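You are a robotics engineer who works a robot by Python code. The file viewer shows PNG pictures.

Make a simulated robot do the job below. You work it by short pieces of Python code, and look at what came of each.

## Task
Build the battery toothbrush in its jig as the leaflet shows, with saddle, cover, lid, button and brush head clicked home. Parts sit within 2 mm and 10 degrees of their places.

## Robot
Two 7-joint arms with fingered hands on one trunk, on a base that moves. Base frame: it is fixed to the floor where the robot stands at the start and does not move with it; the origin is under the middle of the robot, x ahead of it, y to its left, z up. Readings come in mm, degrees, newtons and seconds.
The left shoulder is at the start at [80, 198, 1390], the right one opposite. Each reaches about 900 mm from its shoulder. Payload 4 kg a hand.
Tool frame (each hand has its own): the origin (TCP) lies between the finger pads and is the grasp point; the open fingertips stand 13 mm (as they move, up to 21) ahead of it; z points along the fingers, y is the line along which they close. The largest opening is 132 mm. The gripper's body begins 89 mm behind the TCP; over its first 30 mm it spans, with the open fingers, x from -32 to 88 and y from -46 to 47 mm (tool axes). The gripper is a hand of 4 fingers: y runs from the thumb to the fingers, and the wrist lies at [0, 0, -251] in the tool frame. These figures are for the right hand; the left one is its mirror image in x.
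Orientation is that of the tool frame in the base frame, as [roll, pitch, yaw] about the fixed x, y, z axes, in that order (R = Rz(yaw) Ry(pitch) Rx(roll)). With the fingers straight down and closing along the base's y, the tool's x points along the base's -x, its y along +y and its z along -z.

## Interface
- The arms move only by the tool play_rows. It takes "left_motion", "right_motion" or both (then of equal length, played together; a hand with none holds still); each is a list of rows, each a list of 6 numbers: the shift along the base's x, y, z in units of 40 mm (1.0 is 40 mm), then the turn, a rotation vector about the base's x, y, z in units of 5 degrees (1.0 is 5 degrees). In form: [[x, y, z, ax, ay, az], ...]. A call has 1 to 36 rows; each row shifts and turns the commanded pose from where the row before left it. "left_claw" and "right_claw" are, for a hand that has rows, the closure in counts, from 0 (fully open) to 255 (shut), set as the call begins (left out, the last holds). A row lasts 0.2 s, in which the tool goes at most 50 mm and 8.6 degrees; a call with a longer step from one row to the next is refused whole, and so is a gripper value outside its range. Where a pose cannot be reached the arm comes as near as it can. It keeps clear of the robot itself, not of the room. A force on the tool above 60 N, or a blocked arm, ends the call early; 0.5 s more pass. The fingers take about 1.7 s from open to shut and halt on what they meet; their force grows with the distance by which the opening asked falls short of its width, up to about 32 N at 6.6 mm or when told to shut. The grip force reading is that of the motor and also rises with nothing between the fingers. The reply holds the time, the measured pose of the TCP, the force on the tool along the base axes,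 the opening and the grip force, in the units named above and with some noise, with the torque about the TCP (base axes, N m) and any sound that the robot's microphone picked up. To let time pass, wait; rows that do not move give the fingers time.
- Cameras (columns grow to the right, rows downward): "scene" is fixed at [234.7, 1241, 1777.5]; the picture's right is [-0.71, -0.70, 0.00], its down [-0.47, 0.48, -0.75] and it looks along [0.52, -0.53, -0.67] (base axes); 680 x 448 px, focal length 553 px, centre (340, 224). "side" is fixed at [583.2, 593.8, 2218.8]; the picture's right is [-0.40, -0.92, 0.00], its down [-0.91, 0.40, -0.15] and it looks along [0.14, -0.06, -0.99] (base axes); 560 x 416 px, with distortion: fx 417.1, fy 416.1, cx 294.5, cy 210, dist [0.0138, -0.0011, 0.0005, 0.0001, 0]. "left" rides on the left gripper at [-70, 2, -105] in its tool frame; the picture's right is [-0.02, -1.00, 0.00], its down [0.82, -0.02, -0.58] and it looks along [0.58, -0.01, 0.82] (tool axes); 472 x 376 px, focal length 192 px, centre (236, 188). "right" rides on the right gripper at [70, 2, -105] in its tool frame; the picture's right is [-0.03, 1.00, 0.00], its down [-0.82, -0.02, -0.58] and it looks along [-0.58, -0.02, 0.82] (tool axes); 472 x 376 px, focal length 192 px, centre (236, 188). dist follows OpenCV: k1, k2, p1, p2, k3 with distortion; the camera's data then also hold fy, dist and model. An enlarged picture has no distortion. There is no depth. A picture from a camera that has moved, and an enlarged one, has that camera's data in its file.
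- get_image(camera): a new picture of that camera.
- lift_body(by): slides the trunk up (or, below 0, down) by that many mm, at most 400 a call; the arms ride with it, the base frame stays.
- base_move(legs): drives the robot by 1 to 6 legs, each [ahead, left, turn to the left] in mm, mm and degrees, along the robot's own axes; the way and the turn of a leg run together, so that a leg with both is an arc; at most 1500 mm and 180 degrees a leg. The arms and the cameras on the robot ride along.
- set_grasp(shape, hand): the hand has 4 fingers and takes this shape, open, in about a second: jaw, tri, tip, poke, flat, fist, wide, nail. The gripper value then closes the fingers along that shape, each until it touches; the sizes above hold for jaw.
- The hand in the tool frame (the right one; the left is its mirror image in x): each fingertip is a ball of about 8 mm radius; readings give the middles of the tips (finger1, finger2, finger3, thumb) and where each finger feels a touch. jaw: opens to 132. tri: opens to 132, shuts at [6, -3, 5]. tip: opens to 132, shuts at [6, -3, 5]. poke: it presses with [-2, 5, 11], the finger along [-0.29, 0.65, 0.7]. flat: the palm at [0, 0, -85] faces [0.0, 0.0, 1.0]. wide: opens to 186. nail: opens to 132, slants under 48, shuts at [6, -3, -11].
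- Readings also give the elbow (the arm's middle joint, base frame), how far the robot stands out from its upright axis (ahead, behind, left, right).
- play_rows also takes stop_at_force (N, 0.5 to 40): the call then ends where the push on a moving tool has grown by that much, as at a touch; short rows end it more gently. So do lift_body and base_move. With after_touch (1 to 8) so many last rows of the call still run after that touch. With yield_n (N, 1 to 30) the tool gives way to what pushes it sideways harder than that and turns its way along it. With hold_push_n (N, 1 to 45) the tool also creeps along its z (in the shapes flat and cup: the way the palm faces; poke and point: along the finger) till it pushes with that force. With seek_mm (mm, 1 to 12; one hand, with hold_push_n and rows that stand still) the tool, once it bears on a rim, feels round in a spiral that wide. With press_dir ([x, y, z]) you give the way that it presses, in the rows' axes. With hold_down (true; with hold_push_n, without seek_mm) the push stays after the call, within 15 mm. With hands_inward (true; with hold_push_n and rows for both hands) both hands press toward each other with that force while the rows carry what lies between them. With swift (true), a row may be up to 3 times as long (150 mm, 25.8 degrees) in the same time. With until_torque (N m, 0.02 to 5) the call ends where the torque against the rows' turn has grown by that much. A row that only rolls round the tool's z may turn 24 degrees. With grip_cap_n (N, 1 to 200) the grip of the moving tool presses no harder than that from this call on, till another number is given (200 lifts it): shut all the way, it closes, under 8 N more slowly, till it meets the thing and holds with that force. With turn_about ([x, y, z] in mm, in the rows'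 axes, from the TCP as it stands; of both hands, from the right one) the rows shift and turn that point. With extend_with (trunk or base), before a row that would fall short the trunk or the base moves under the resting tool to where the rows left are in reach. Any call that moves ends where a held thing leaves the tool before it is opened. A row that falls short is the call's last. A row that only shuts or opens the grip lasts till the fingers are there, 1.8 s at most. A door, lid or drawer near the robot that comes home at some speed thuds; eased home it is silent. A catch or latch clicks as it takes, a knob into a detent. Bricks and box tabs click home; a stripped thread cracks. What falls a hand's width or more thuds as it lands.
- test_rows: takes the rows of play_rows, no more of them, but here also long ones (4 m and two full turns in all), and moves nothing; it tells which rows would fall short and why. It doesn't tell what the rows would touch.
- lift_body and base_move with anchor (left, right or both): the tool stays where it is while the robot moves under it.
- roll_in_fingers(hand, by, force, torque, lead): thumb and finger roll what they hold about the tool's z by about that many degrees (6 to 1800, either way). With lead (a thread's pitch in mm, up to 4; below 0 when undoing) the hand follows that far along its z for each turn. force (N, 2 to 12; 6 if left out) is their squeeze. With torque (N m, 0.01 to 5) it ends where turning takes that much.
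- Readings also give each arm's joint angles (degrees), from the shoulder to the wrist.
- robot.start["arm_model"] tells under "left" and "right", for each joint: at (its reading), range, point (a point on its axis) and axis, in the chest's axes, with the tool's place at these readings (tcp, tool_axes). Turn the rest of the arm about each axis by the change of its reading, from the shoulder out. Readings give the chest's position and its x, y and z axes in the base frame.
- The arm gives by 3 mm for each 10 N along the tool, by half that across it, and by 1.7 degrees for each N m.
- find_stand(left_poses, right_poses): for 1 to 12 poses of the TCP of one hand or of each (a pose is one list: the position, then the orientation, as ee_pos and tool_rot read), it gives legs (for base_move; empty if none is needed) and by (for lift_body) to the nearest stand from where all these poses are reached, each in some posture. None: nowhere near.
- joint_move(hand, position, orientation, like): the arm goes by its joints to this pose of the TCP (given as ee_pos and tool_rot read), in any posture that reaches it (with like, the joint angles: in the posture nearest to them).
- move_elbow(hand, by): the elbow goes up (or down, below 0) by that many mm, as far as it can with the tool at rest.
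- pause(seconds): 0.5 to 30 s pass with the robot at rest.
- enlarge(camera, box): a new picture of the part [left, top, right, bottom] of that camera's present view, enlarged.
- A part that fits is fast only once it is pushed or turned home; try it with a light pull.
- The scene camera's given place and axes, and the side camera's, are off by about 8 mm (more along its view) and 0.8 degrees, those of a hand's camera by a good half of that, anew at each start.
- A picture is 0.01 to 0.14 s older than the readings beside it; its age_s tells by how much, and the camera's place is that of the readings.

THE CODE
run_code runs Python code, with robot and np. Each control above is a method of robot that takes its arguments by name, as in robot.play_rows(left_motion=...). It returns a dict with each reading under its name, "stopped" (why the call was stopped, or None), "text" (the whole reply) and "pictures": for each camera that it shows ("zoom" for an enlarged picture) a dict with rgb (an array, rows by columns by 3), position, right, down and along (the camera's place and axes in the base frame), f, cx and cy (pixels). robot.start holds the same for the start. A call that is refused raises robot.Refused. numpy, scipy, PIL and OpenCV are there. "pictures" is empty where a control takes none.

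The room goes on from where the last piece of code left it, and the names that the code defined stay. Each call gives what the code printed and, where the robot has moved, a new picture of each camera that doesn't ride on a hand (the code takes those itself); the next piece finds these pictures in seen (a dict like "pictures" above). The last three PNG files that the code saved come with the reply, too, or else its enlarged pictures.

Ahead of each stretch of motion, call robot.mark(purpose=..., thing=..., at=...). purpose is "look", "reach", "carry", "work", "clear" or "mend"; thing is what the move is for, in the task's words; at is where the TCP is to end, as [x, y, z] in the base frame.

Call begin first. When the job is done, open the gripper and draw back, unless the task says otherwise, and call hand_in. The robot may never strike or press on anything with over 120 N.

Request:
begin()

```text
The code runs in /workdir/runs/start0.
time: 0.0
left_ee_pos: [358.6, 388.5, 1005.3]
left_tool_rot: [-180.0, -0.1, -180.0]
left_ft_force: [0.8, 0.1, 0.2]
left_ft_torque: [0.0, 0.04, -0.02]
left_width: 131.7
left_grip_force: 0.2
left_shape: jaw
left_fingertips: [[-17.7, 73.2, 5.5], [17.9, 74.5, 5.1], [17.9, -73.7, 5.6], [-18.8, -74.1, 5.0]]
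left_joint angles: [34.6, -40.1, 86.9, 66.0, 60.1, -147.9, 115.4]
left_elbow: [111.5, 220.7, 1174.6]
right_ee_pos: [633.6, 12.0, 1092.2]
right_tool_rot: [179.9, 0.0, -180.0]
right_ft_force: [0.1, -0.1, -0.6]
right_ft_torque: [0.0, -0.01, 0.0]
right_width: 131.8
right_grip_force: 0.0
right_shape: jaw
right_fingertips: [[17.5, 74.0, 5.5], [-18.0, 73.8, 5.3], [-18.1, -73.6, 4.9], [18.2, -74.6, 4.3]]
right_joint angles: [-20.7, 49.6, 18.7, 46.2, 116.3, 152.2, 47.1]
right_elbow: [358.9, -90.3, 1252.6]
trunk travel left (down, up): [-800.0, 40.0]
robot x, y, heading: [-1.3, 0.7, 0.1]
stands out: [696.0, 275.0, 472.0, 284.0]
chest position: [3.6, 1.5, 1390.2]
chest axes: [[1.0, 0.0, -0.0024], [0.0, 1.0, -0.001], [0.0024, 0.001, 1.0]]
at 0 s; pictures: scene, side
```

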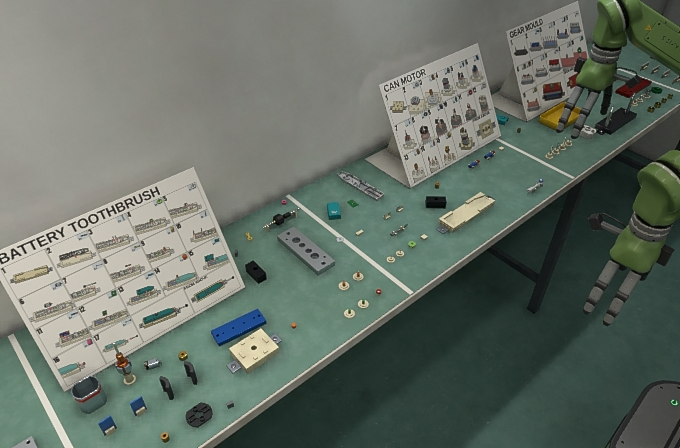

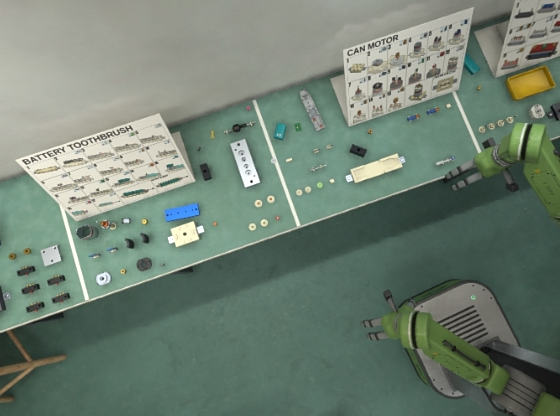

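```python
from PIL import Image
import json
print(robot.start.keys())
print(json.dumps({k:v for k,v in robot.start.items() if k not in ('pictures','text')}, default=str)[:6000])
def sv(p,name):
    Image.fromarray(p['rgb']).save(name)
r=robot.enlarge(camera='scene',box=[0,160,250,400])
print(r['text']); print(r['pictures']['zoom']['rgb'].shape)
sv(r['pictures']['zoom'],'a.png')
r=robot.enlarge(camera='side',box=[260,60,480,230])
sv(r['pictures']['zoom'],'b.png')
r=robot.enlarge(camera='side',box=[60,90,300,310])
sv(r['pictures']['zoom'],'c.png')
```

```text
dict_keys(['stopped', 'text', 'time', 'left_ee_pos', 'left_tool_rot', 'left_ft_force', 'left_ft_torque', 'left_width', 'left_grip_force', 'left_shape', 'left_fingertips', 'left_joint angles', 'left_elbow', 'right_ee_pos', 'right_tool_rot', 'right_ft_force', 'right_ft_torque', 'right_width', 'right_grip_force', 'right_shape', 'right_fingertips', 'right_joint angles', 'right_elbow', 'trunk travel left (down, up)', 'robot x, y, heading', 'stands out', 'chest position', 'chest axes', 'pictures', 'arm_model'])
{"stopped": null, "time": 0.0, "left_ee_pos": [358.6, 388.5, 1005.3], "left_tool_rot": [-180.0, -0.1, -180.0], "left_ft_force": [0.8, 0.1, 0.2], "left_ft_torque": [0.0, 0.04, -0.02], "left_width": 131.7, "left_grip_force": 0.2, "left_shape": "jaw", "left_fingertips": [[-17.7, 73.2, 5.5], [17.9, 74.5, 5.1], [17.9, -73.7, 5.6], [-18.8, -74.1, 5.0]], "left_joint angles": [34.6, -40.1, 86.9, 66.0, 60.1, -147.9, 115.4], "left_elbow": [111.5, 220.7, 1174.6], "right_ee_pos": [633.6, 12.0, 1092.2], "right_tool_rot": [179.9, 0.0, -180.0], "right_ft_force": [0.1, -0.1, -0.6], "right_ft_torque": [0.0, -0.01, 0.0], "right_width": 131.8, "right_grip_force": 0.0, "right_shape": "jaw", "right_fingertips": [[17.5, 74.0, 5.5], [-18.0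, 73.8, 5.3], [-18.1, -73.6, 4.9], [18.2, -74.6, 4.3]], "right_joint angles": [-20.7, 49.6, 18.7, 46.2, 116.3, 152.2, 47.1], "right_elbow": [358.9, -90.3, 1252.6], "trunk travel left (down, up)": [-800.0, 40.0], "robot x, y, heading": [-1.3, 0.7, 0.1], "stands out": [696.0, 275.0, 472.0, 284.0], "chest position": [3.6, 1.5, 1390.2], "chest axes": [[1.0, 0.0, -0.0024], [0.0, 1.0, -0.001], [0.0024, 0.001, 1.0]], "arm_model": {"left": {"at": [34.64, -40.06, 86.88, 65.97, 60.11, -147.93, 115.44], "range": [[-107.0, 107.0], [-66.0, 124.0], [-26.0, 95.0], [2.0, 147.0], [-164.0, 164.0], [-164.0, 164.0], [-172.0, 172.0]], "point": [[76.4, 196.0, 100.6], [76.6, 196.1, 0.5], [-12.0, 134.8, -128.3], [109.3, 218.5, -216.6], [194.8, 277.6, -211.7], [352.0, 386.2, -130.8], [352.3, 386.4, -200.8]], "axis": [[-0.0024, -0.001, 1.0], [0.5684, -0.8228, 0.0005], [0.5684, -0.8228, 0.0005], [0.5684, -0.8228, 0.0005], [-0.7576, -0.5236, -0.3897], [-0.3746, -0.783, 0.4967], [-0.0043, -0.0025, 1.0]], "slides": [false, false, false, false, false, false, false], "tcp": [353.1, 386.9, -382.2], "tool_axes": [[-1.0, 0.0006, -0.0043], [0.0006, 1.0, 0.0025], [0.0043, 0.0025, -1.0]]}, "right": {"at": [-20.75, 49.6, 18.71, 46.19, 116.28, 152.23, 47.05], "range": [[-107.0, 107.0], [-66.0, 124.0], [-26.0, 95.0], [2.0, 147.0], [-164.0, 164.0], [-164.0, 164.0], [-172.0, 172.0]], "point": [[76.4, -199.0, 100.2], [76.6, -198.9, 0.1], [196.5, -153.5, -108.4], [354.9, -93.5, -136.5], [452.0, -56.7, -128.6], [628.3, 10.1, -42.0], [628.6, 10.2, -112.0]], "axis": [[0.0024, 0.001, -1.0], [0.3543, -0.9351, -0.0001], [0.3543, -0.9351, -0.0001], [0.3543, -0.9351, -0.0001], [0.85, 0.322, 0.417], [0.592, 0.6344, -0.4971], [0.0039, 0.0012, -1.0]], "slides": [false, false, false, false, false, false, false], "tcp": [629.3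, 10.4, -293.4], "tool_axes": [[-1.0, 0.0001, -0.0039], [0.0001, 1.0, 0.0012], [0.0039, 0.0012, -1.0]]}}}
1.87 times; it has an f, cx and cy of its own
(448, 680, 3)
at 0 s; pictures: a.png, b.png, c.png
```

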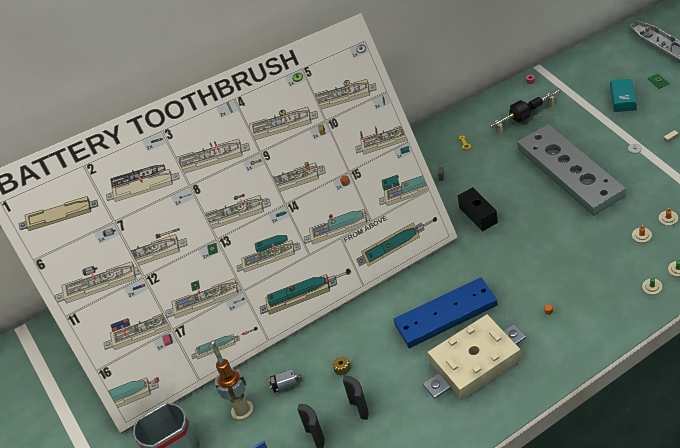

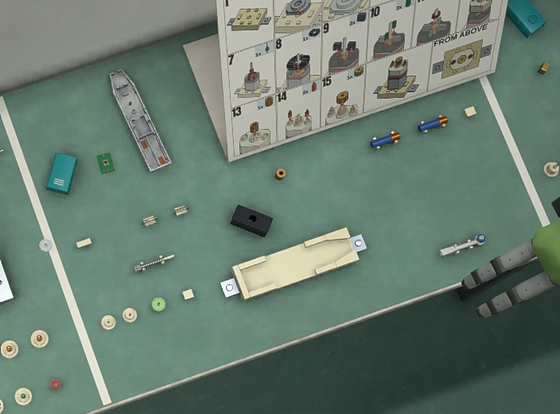

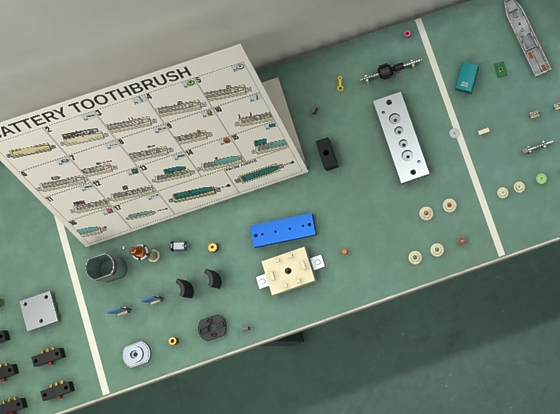

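```python
def zoom(cam,box):
    r=robot.enlarge(camera=cam,box=box)
    return r['pictures']['zoom']
def mosaic(cam,x0,y0,nx,ny):
    W,H={'scene':(680,448),'side':(560,416),'left':(472,376),'right':(472,376)}[cam]
    w=W/6;h=H/6
    rows=[]
    for j in range(ny):
        row=[]
        for i in range(nx):
            p=zoom(cam,[x0+i*w,y0+j*h,x0+(i+1)*w,y0+(j+1)*h])
            row.append(p['rgb'])
        rows.append(np.hstack(row))
    return np.vstack(rows),p
m,p=mosaic('scene',0,165,2,3)
print({k:v for k,v in p.items() if k!='rgb'})
Image.fromarray(m).save('a.png')
m,p=mosaic('scene',110,165,2,2)
Image.fromarray(m).save('b.png')
m,p=mosaic('side',15,105,2,2)
Image.fromarray(m).save('c.png')
```

```text
{'position': array([ 234.7, 1241. , 1777.5]), 'right': array([-0.7141, -0.7   ,  0.    ]), 'down': array([-0.4665,  0.4759, -0.7456]), 'along': array([ 0.522 , -0.5325, -0.6664]), 'f': 3318.6, 'cx': 1359.4, 'cy': -541.4, 'age_s': 0.081}
at 0 s; pictures: a.png, b.png, c.png
```

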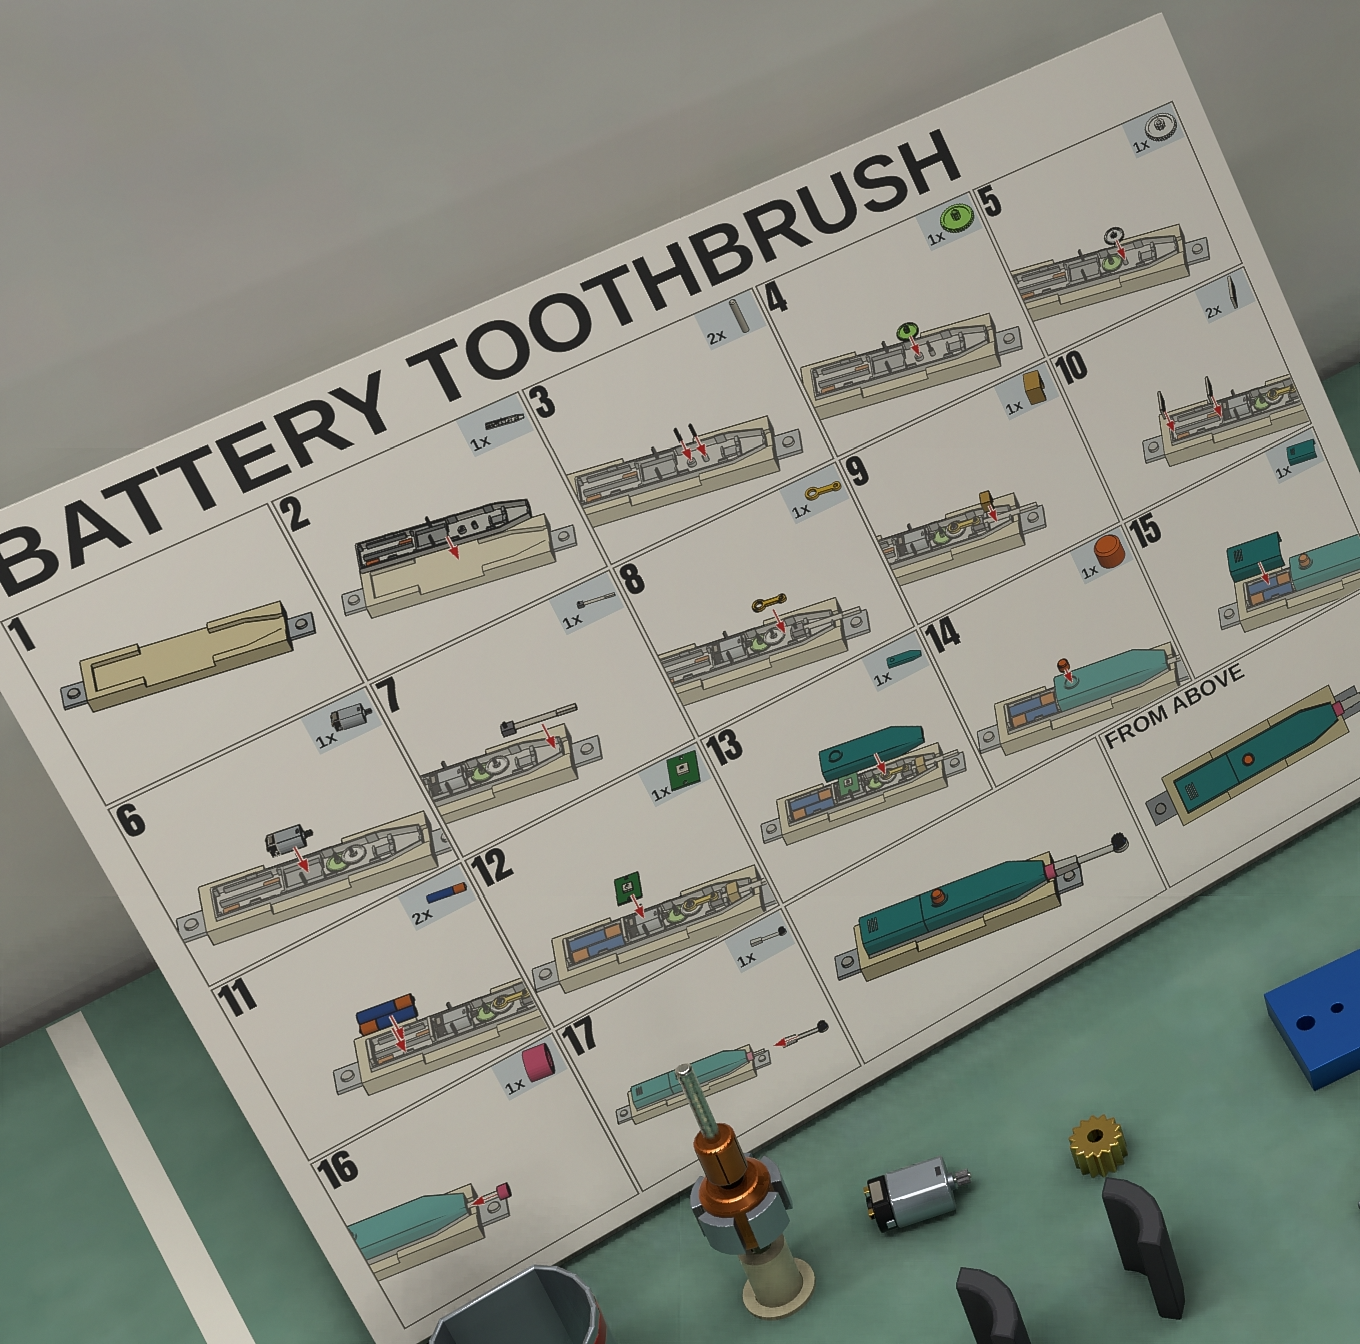

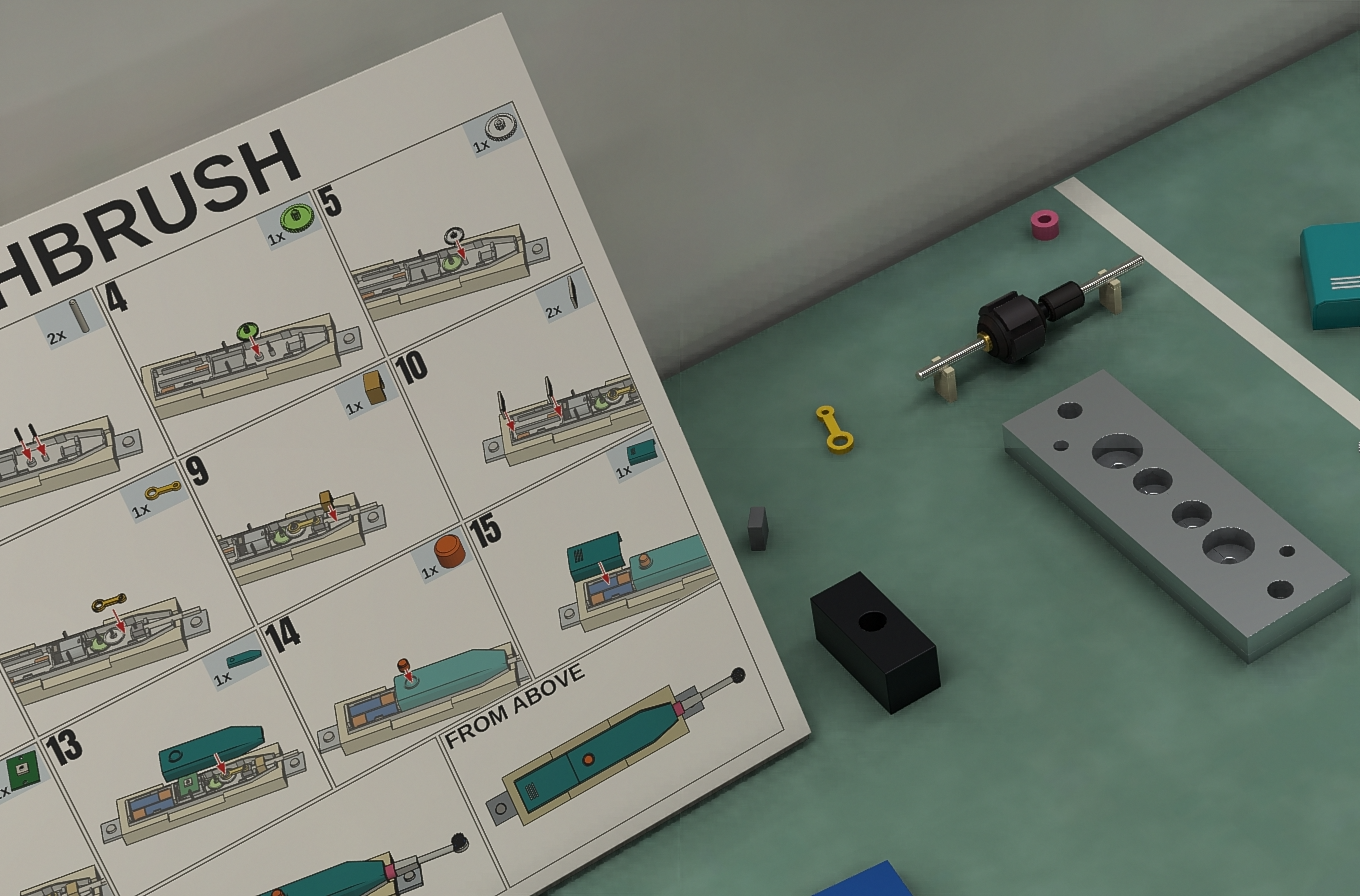

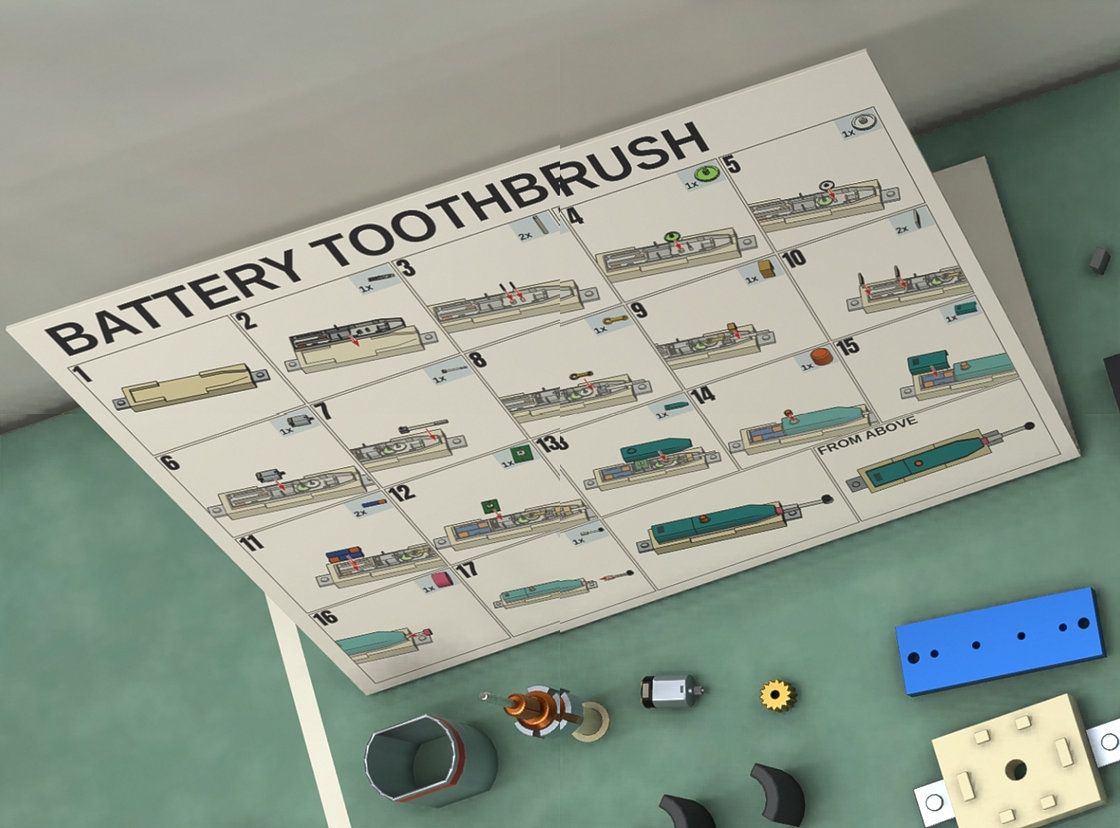

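```python
def big(cam,box,step=6):
    # undistorted high-res mosaic using each tile's own cx, cy
    W,H={'scene':(680,448),'side':(560,416),'left':(472,376),'right':(472,376)}[cam]
    w=W/step;h=H/step
    x0,y0,x1,y1=box
    nx=max(1,int(np.ceil((x1-x0-w)/(w*0.9)))+1); ny=max(1,int(np.ceil((y1-y0-h)/(h*0.9)))+1)
    xs=np.linspace(x0,max(x0,x1-w),nx); ys=np.linspace(y0,max(y0,y1-h),ny)
    tiles=[]
    for y in ys:
        for x in xs:
            tiles.append(zoom(cam,[float(x),float(y),float(x+w),float(y+h)]))
    f=tiles[0]['f']
    CX=max(t['cx'] for t in tiles); CY=max(t['cy'] for t in tiles)
    Wt=int(np.ceil(CX-min(t['cx'] for t in tiles)))+W; Ht=int(np.ceil(CY-min(t['cy'] for t in tiles)))+H
    out=np.zeros((Ht,Wt,3),np.uint8)
    import cv2
    for t in tiles:
        s=f/t['f']
        M=np.array([[s,0,CX-s*t['cx']],[0,s,CY-s*t['cy']]])
        im=cv2.warpAffine(t['rgb'],M,(Wt,Ht),flags=cv2.INTER_CUBIC)
        mk=cv2.warpAffine(np.ones((H,W),np.uint8)*255,M,(Wt,Ht))
        mk=cv2.erode(mk,np.ones((3,3),np.uint8))>250
        out[mk]=im[mk]
    d=dict(tiles[0]); d['rgb']=out; d['cx']=CX; d['cy']=CY
    return d
S1=big('side',[255,75,480,225])
sv(S1,'a.png'); print({k:v for k,v in S1.items() if k!='rgb'},S1['rgb'].shape)
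C1=big('scene',[310,120,570,280])
sv(C1,'b.png'); print({k:v for k,v in C1.items() if k!='rgb'},C1['rgb'].shape)
S2=big('side',[60,95,290,300])
sv(S2,'c.png'); print({k:v for k,v in S2.items() if k!='rgb'},S2['rgb'].shape)
```

```text
{'position': array([ 583.2,  593.8, 2218.8]), 'right': array([-0.4013, -0.9159,  0.    ]), 'down': array([-0.9052,  0.3966, -0.1528]), 'along': array([ 0.1399, -0.0613, -0.9883]), 'f': 2488.2, 'cx': 237.5, 'cy': 806.2, 'age_s': 0.093} (899, 1344, 3)
{'position': array([ 234.7, 1241. , 1777.5]), 'right': array([-0.7141, -0.7   ,  0.    ]), 'down': array([-0.4665,  0.4759, -0.7456]), 'along': array([ 0.522 , -0.5325, -0.6664]), 'f': 3319.1, 'cx': 180.2, 'cy': 623.7, 'age_s': 0.081} (960, 1561, 3)
{'position': array([ 583.2,  593.8, 2218.8]), 'right': array([-0.4013, -0.9159,  0.    ]), 'down': array([-0.9052,  0.3966, -0.1528]), 'along': array([ 0.1399, -0.0613, -0.9883]), 'f': 2488.2, 'cx': 1397.0, 'cy': 686.5, 'age_s': 0.093} (1226, 1373, 3)
at 0 s; pictures: a.png, b.png, c.png
```

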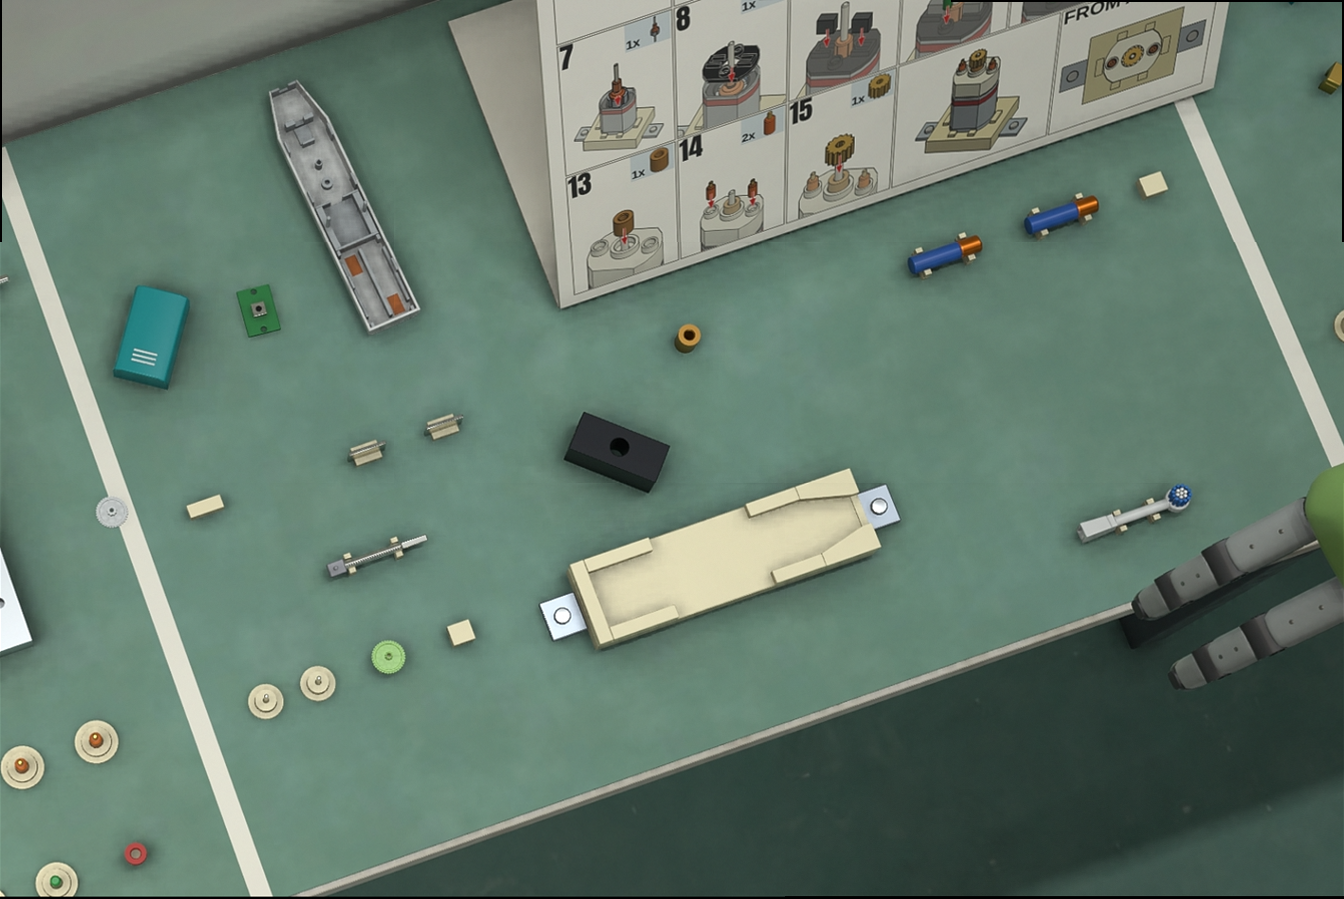

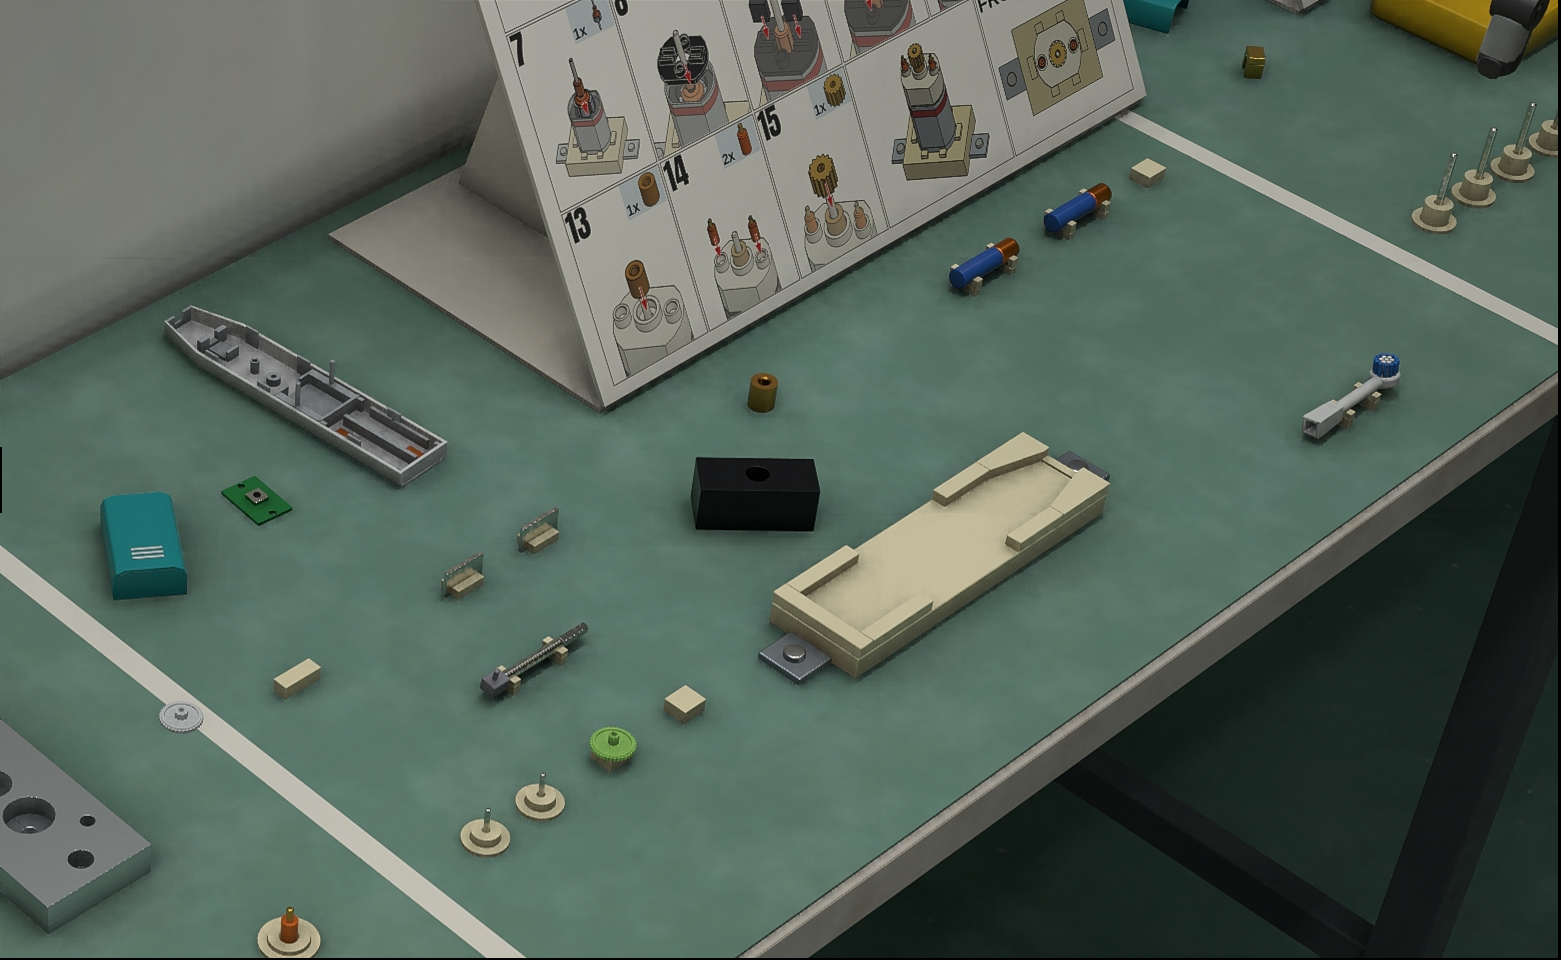

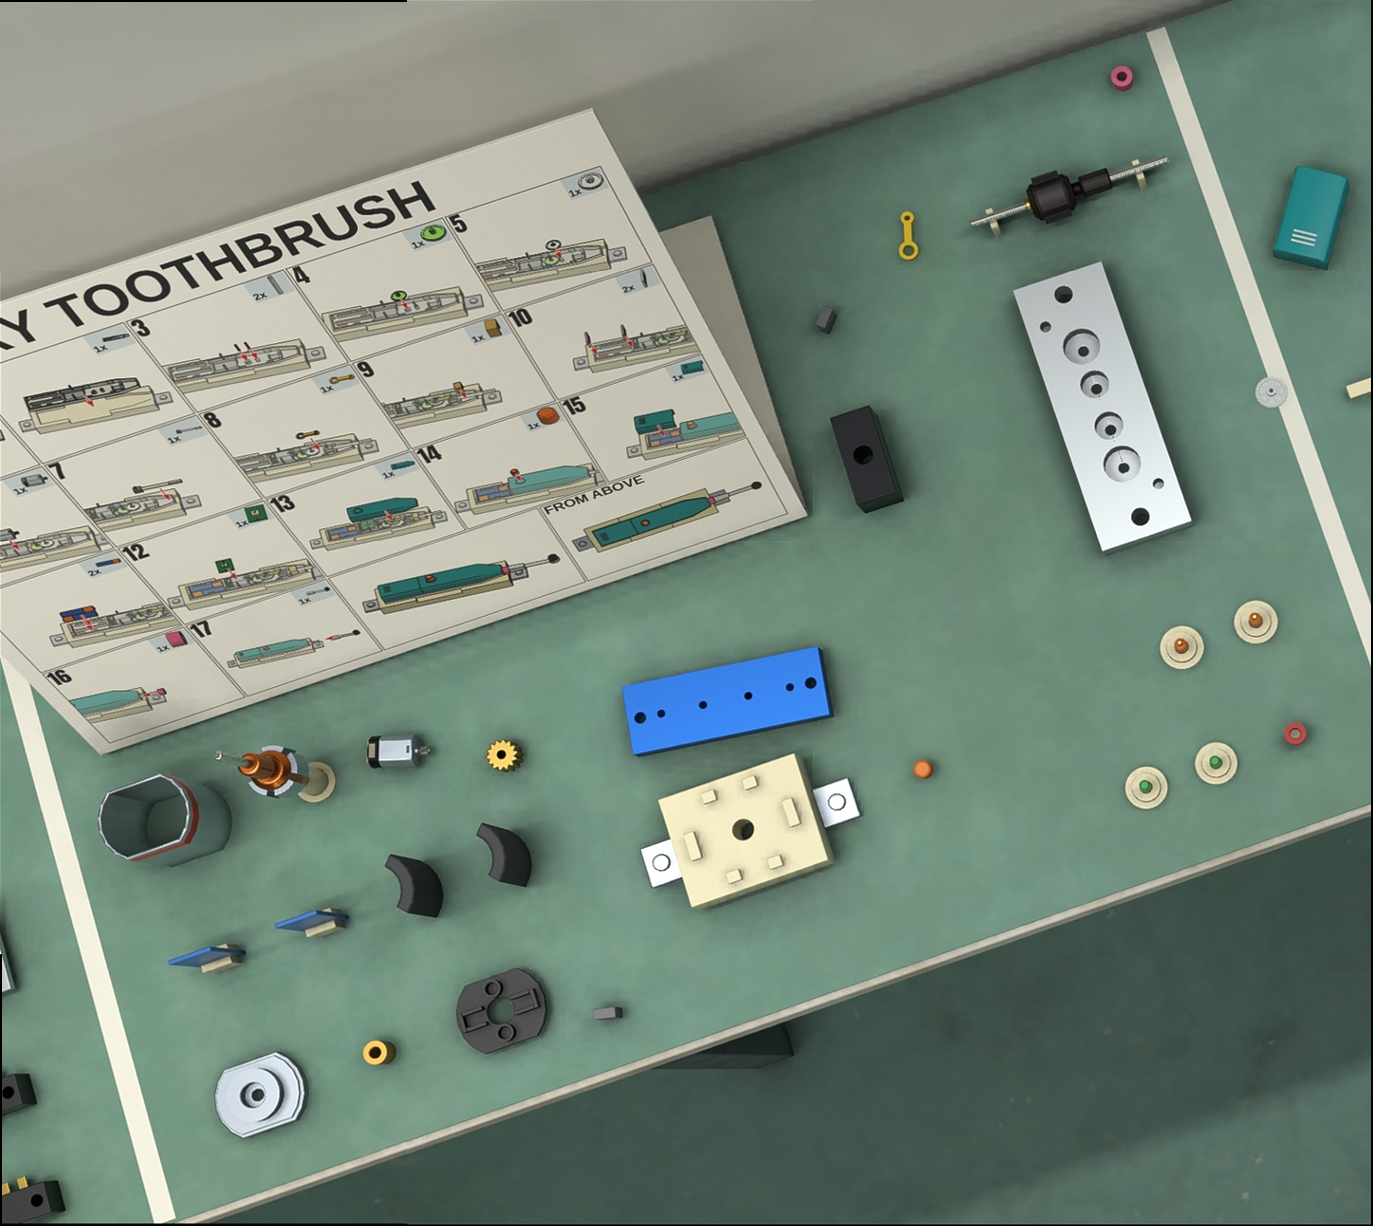

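```python
S3=big('side',[430,10,560,180])
sv(S3,'a.png'); print({k:v for k,v in S3.items() if k!='rgb'},S3['rgb'].shape)
C3=big('scene',[470,40,680,200])
sv(C3,'b.png'); print({k:v for k,v in C3.items() if k!='rgb'},C3['rgb'].shape)
C2=big('scene',[60,180,350,448])
sv(C2,'c.png'); print({k:v for k,v in C2.items() if k!='rgb'},C2['rgb'].shape)
import time
print([m for m in dir(robot) if not m.startswith('_')])
```

```text
{'position': array([ 583.2,  593.8, 2218.8]), 'right': array([-0.4013, -0.9159,  0.    ]), 'down': array([-0.9052,  0.3966, -0.1528]), 'along': array([ 0.1399, -0.0613, -0.9883]), 'f': 2491.1, 'cx': -801.1, 'cy': 1192.8, 'age_s': 0.093} (1017, 779, 3)
{'position': array([ 234.7, 1241. , 1777.5]), 'right': array([-0.7141, -0.7   ,  0.    ]), 'down': array([-0.4665,  0.4759, -0.7456]), 'along': array([ 0.522 , -0.5325, -0.6664]), 'f': 3319.1, 'cx': -779.4, 'cy': 1103.5, 'age_s': 0.081} (960, 1262, 3)
{'position': array([ 234.7, 1241. , 1777.5]), 'right': array([-0.7141, -0.7   ,  0.    ]), 'down': array([-0.4665,  0.4759, -0.7456]), 'along': array([ 0.522 , -0.5325, -0.6664]), 'f': 3319.1, 'cx': 1679.5, 'cy': 263.9, 'age_s': 0.081} (1608, 1740, 3)
['Refused', 'start']
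at 0 s; pictures: a.png, b.png, c.png
```

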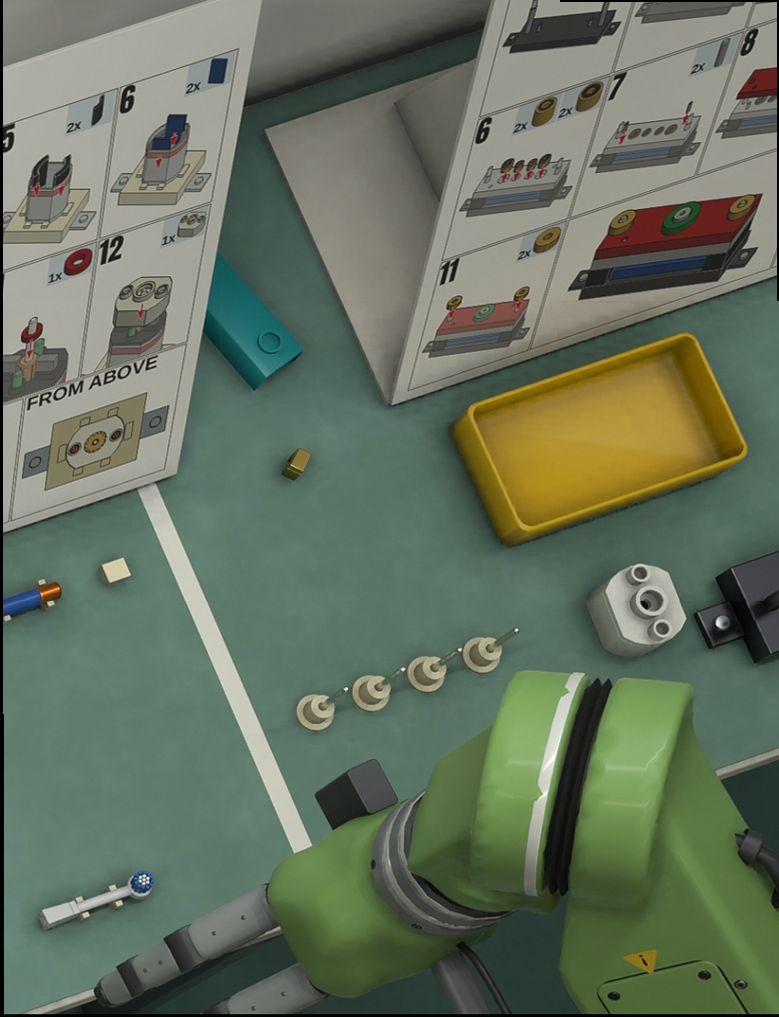

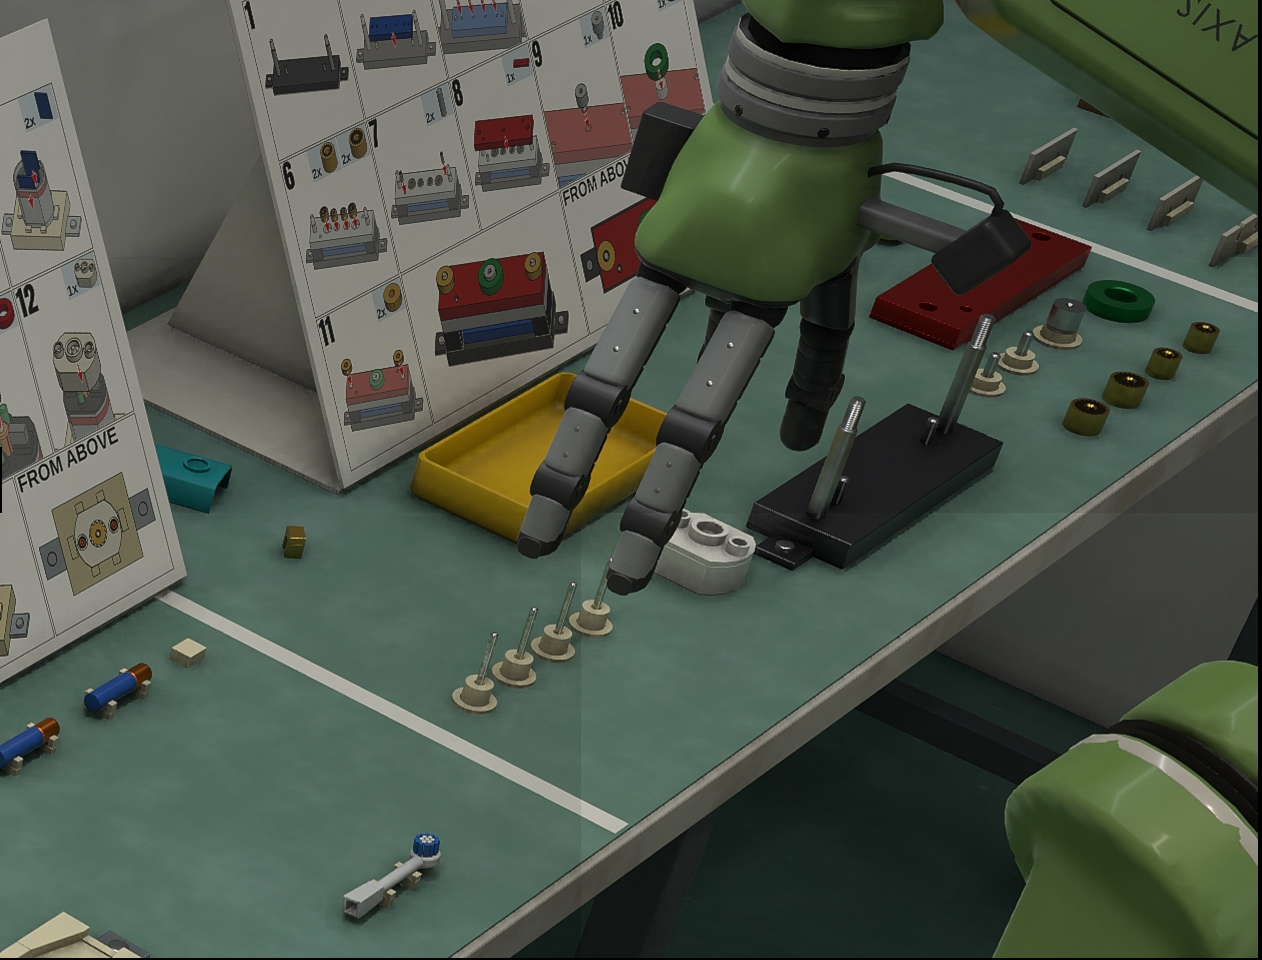

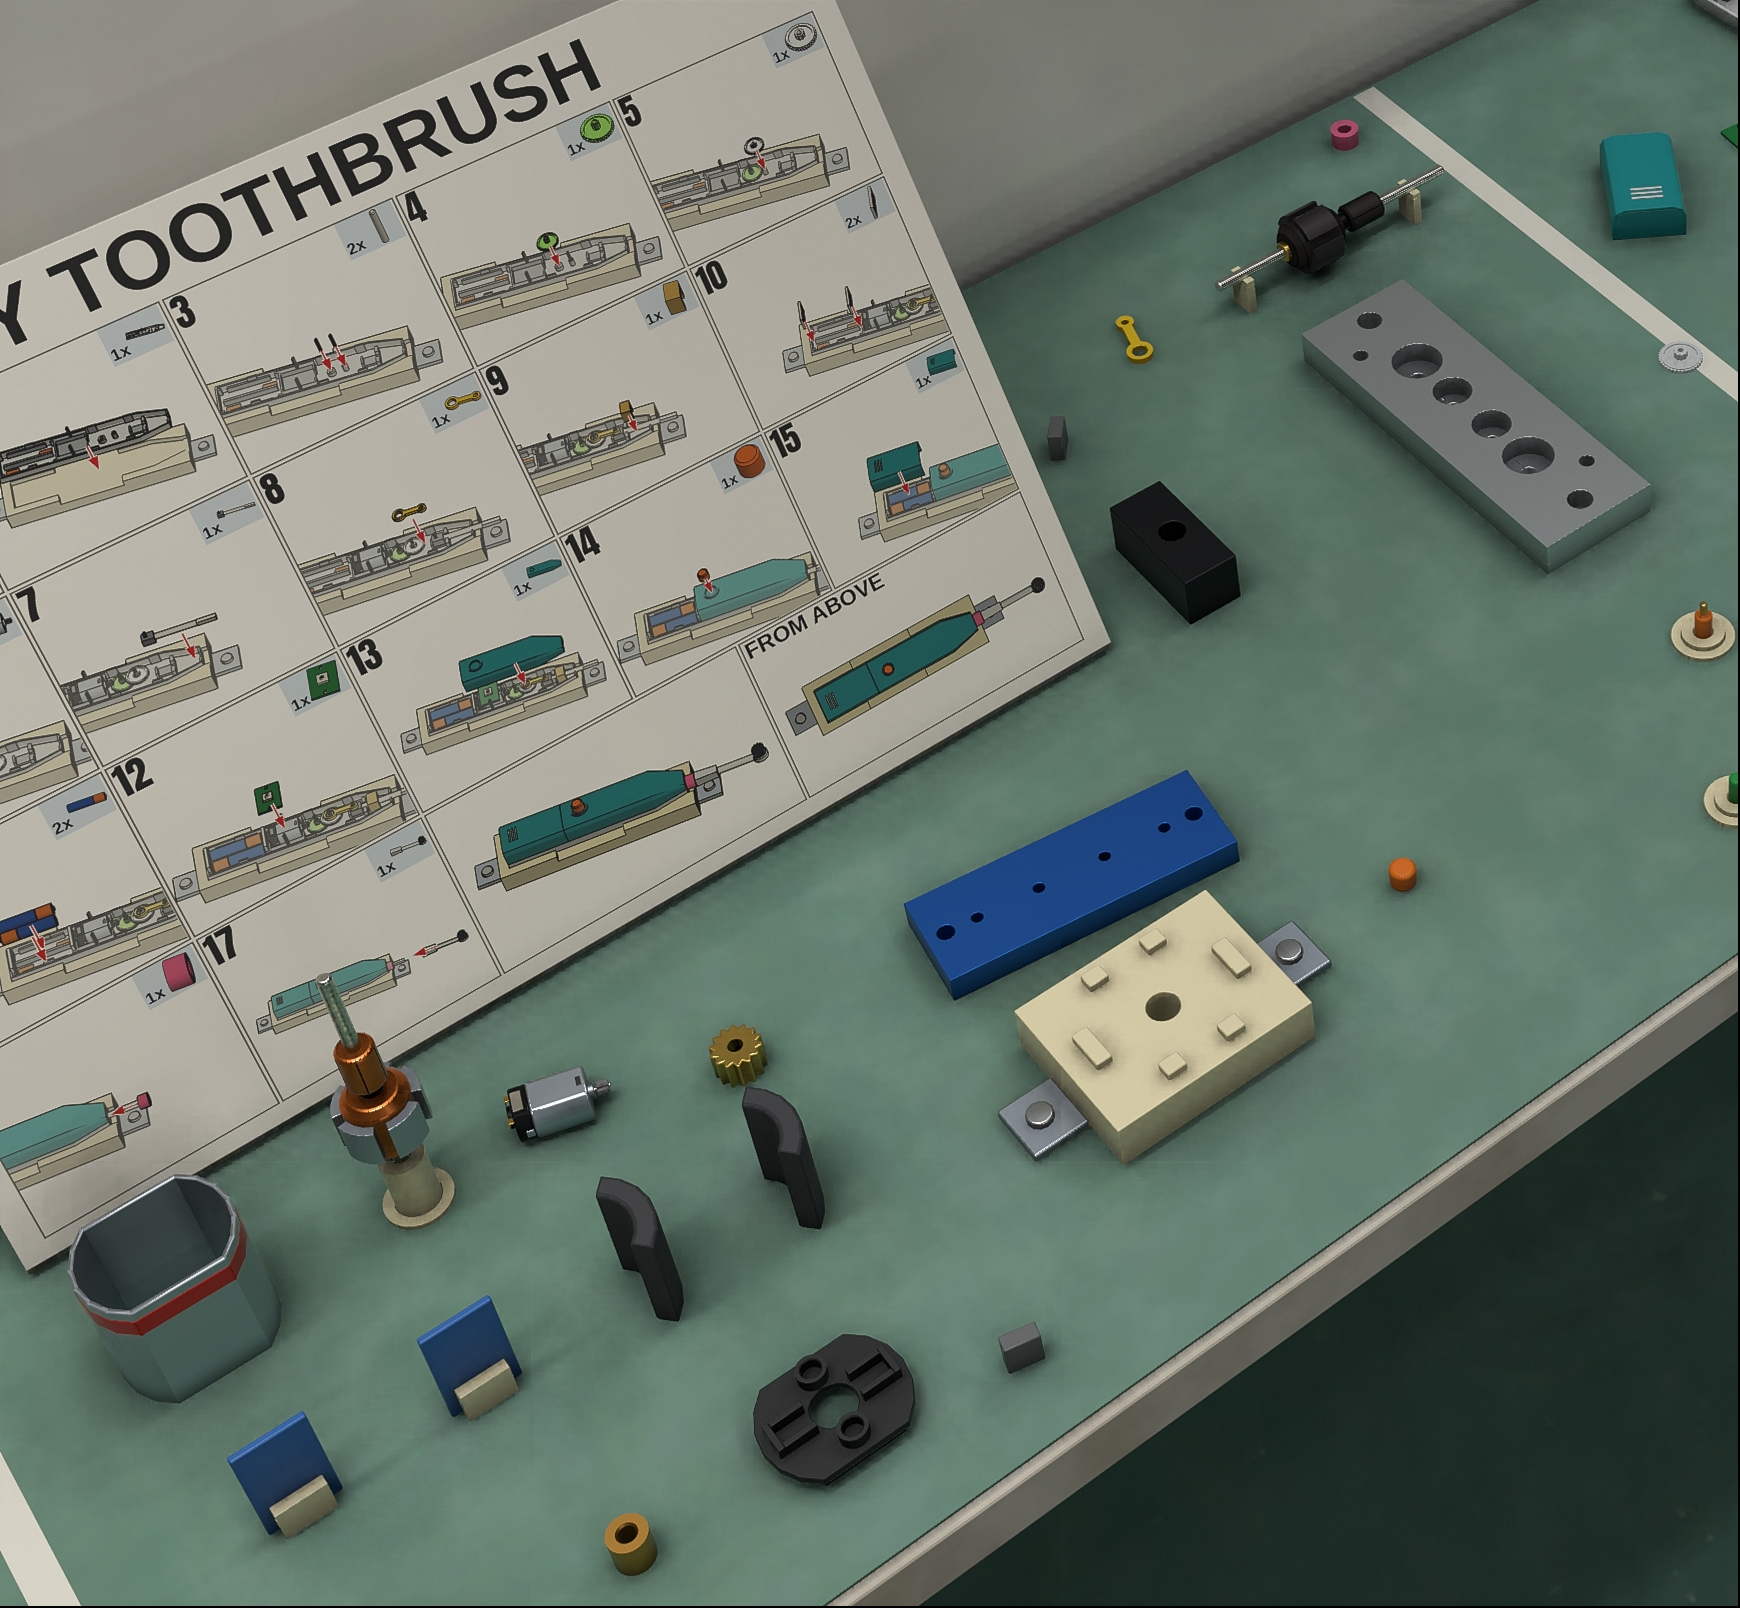

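```python
import cv2
from scipy.spatial.transform import Rotation as Rot
from scipy.optimize import least_squares
np.set_printoptions(precision=2,suppress=True,linewidth=160)
def camR(c): return np.array([c['right'],c['down'],c['along']],float)
def ray(c,uv):
    d=np.array([(uv[0]-c['cx'])/c['f'],(uv[1]-c['cy'])/c['f'],1.0])@camR(c)
    return np.array(c['position'],float),d/np.linalg.norm(d)
def proj(c,P):
    q=(np.asarray(P,float)-c['position'])@camR(c).T
    return np.stack([c['cx']+c['f']*q[...,0]/q[...,2],c['cy']+c['f']*q[...,1]/q[...,2]],-1)
def tri(*obs):
    A=np.zeros((3,3));b=np.zeros(3)
    rs=[ray(c,uv) for c,uv in obs]
    for o,d in rs:
        M=np.eye(3)-np.outer(d,d);A+=M;b+=M@o
    P=np.linalg.solve(A,b)
    return P,[round(float(np.linalg.norm(np.cross(P-o,d))),2) for o,d in rs]
def onz(c,uv,z):
    o,d=ray(c,uv);return o+d*(z-o[2])/d[2]
pairs={'boltL':((S1,(562,615)),(C1,(794,653))),
'block':((S1,(619,447)),(C1,(757,473))),
'wgear':((S1,(112,511)),(C1,(181,711))),
'pcb':((S1,(258,309)),(C1,(257,495))),
'ggear':((S1,(388,656)),(C1,(613,735))),
'bush':((S1,(689,335)),(C1,(764,381))),
'brush':((S1,(1181,494)),(C1,(1386,360))),
'pad1':((S1,(461,632)),(C1,(685,698))),
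'pad3':((S1,(1154,183)),(C1,(1148,168))),
'collar':((S2,(1122,76)),(C2,(1344,129))),
'linkbig':((S2,(908,250)),(C2,(1139,350))),
'button':((S2,(922,769)),(C2,(1402,867))),
'motorjig':((S2,(743,829)),(C2,(1163,1006))),
'pinion':((S2,(501,755)),(C2,(735,1045))),
'bush2':((S2,(375,1052)),(C2,(627,1532))),
'coverhole':((S3,(270,342)),(C3,(197,464))),
'saddle':((S3,(299,462)),(C3,(295,533))),
'tape':((S1,(261,895)),(C1,(505,957))),
}
for k,v in pairs.items(): print(k,*tri(*v))
```

```text
boltL [806.   281.85 792.77] [7.5, 7.5]
block [880.8  213.37 812.6 ] [7.5, 7.5]
wgear [970.07 499.19 795.73] [6.41, 6.41]
pcb [1048.61  369.87  795.2 ] [7.37, 7.37]
ggear [823.46 387.08 802.83] [6.82, 6.82]
bush [928.54 143.1  801.59] [7.88, 7.88]
brush [723.77 -80.39 801.27] [8.44, 8.44]
pad1 [820.36 340.96 795.65] [7.13, 7.13]
pad3 [ 904.39 -159.44  789.55] [8.95, 8.95]
collar [1183.53  504.41  800.34] [6.68, 6.68]
linkbig [1136.28  662.73  797.01] [6.07, 6.07]
button [844.93 771.49 800.86] [5.34, 5.34]
motorjig [852.17 875.85 812.09] [4.97, 4.97]
pinion [948.76 988.14 806.72] [4.53, 4.53]
bush2 [ 819.98 1111.98  807.26] [4.0, 4.0]
coverhole [ 993.43 -304.73  801.33] [9.49, 9.49]
saddle [ 919.39 -288.39  795.68] [9.05, 9.05]
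tape [741.46 523.73 826.46] [15.14, 15.14]
at 0 s; pictures: none, as the robot has not moved
```

```python
r=robot.get_image(camera='right'); R0=r['pictures']['right']; print({k:v for k,v in R0.items() if k!='rgb'})
r=robot.get_image(camera='left'); L0=r['pictures']['left']; print({k:v for k,v in L0.items() if k!='rgb'})
print(r['text'])
Image.fromarray(cv2.resize(np.hstack([L0['rgb'],R0['rgb']]),None,fx=1.6,fy=1.6,interpolation=cv2.INTER_CUBIC)).save('a.png')
t=time.time()
R1=big('right',[20,60,400,260]); print(time.time()-t)
print({k:v for k,v in R1.items() if k!='rgb'},R1['rgb'].shape)
sv(R1,'b.png')
```

```text
{'position': array([ 565.7,   13.9, 1198.9]), 'right': array([ 0.03,  1.  , -0.  ]), 'down': array([ 0.82, -0.02,  0.58]), 'along': array([ 0.58, -0.01, -0.82]), 'f': 191.8, 'cx': 236.0, 'cy': 188.0, 'age_s': 0.025}
{'position': array([ 427.3,  390.6, 1111.2]), 'right': array([ 0.03, -1.  ,  0.  ]), 'down': array([-0.82, -0.02,  0.58]), 'along': array([-0.58, -0.02, -0.82]), 'f': 191.8, 'cx': 236.0, 'cy': 188.0, 'age_s': 0.043}
taken
16.97791886329651
{'position': array([ 565.7,   13.9, 1198.9]), 'right': array([ 0.03,  1.  , -0.  ]), 'down': array([ 0.82, -0.02,  0.58]), 'along': array([ 0.58, -0.01, -0.82]), 'f': 1150.0, 'cx': 1295.5, 'cy': 767.6, 'age_s': 0.025} (1200, 2280, 3)
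at 0 s; pictures: a.png
```

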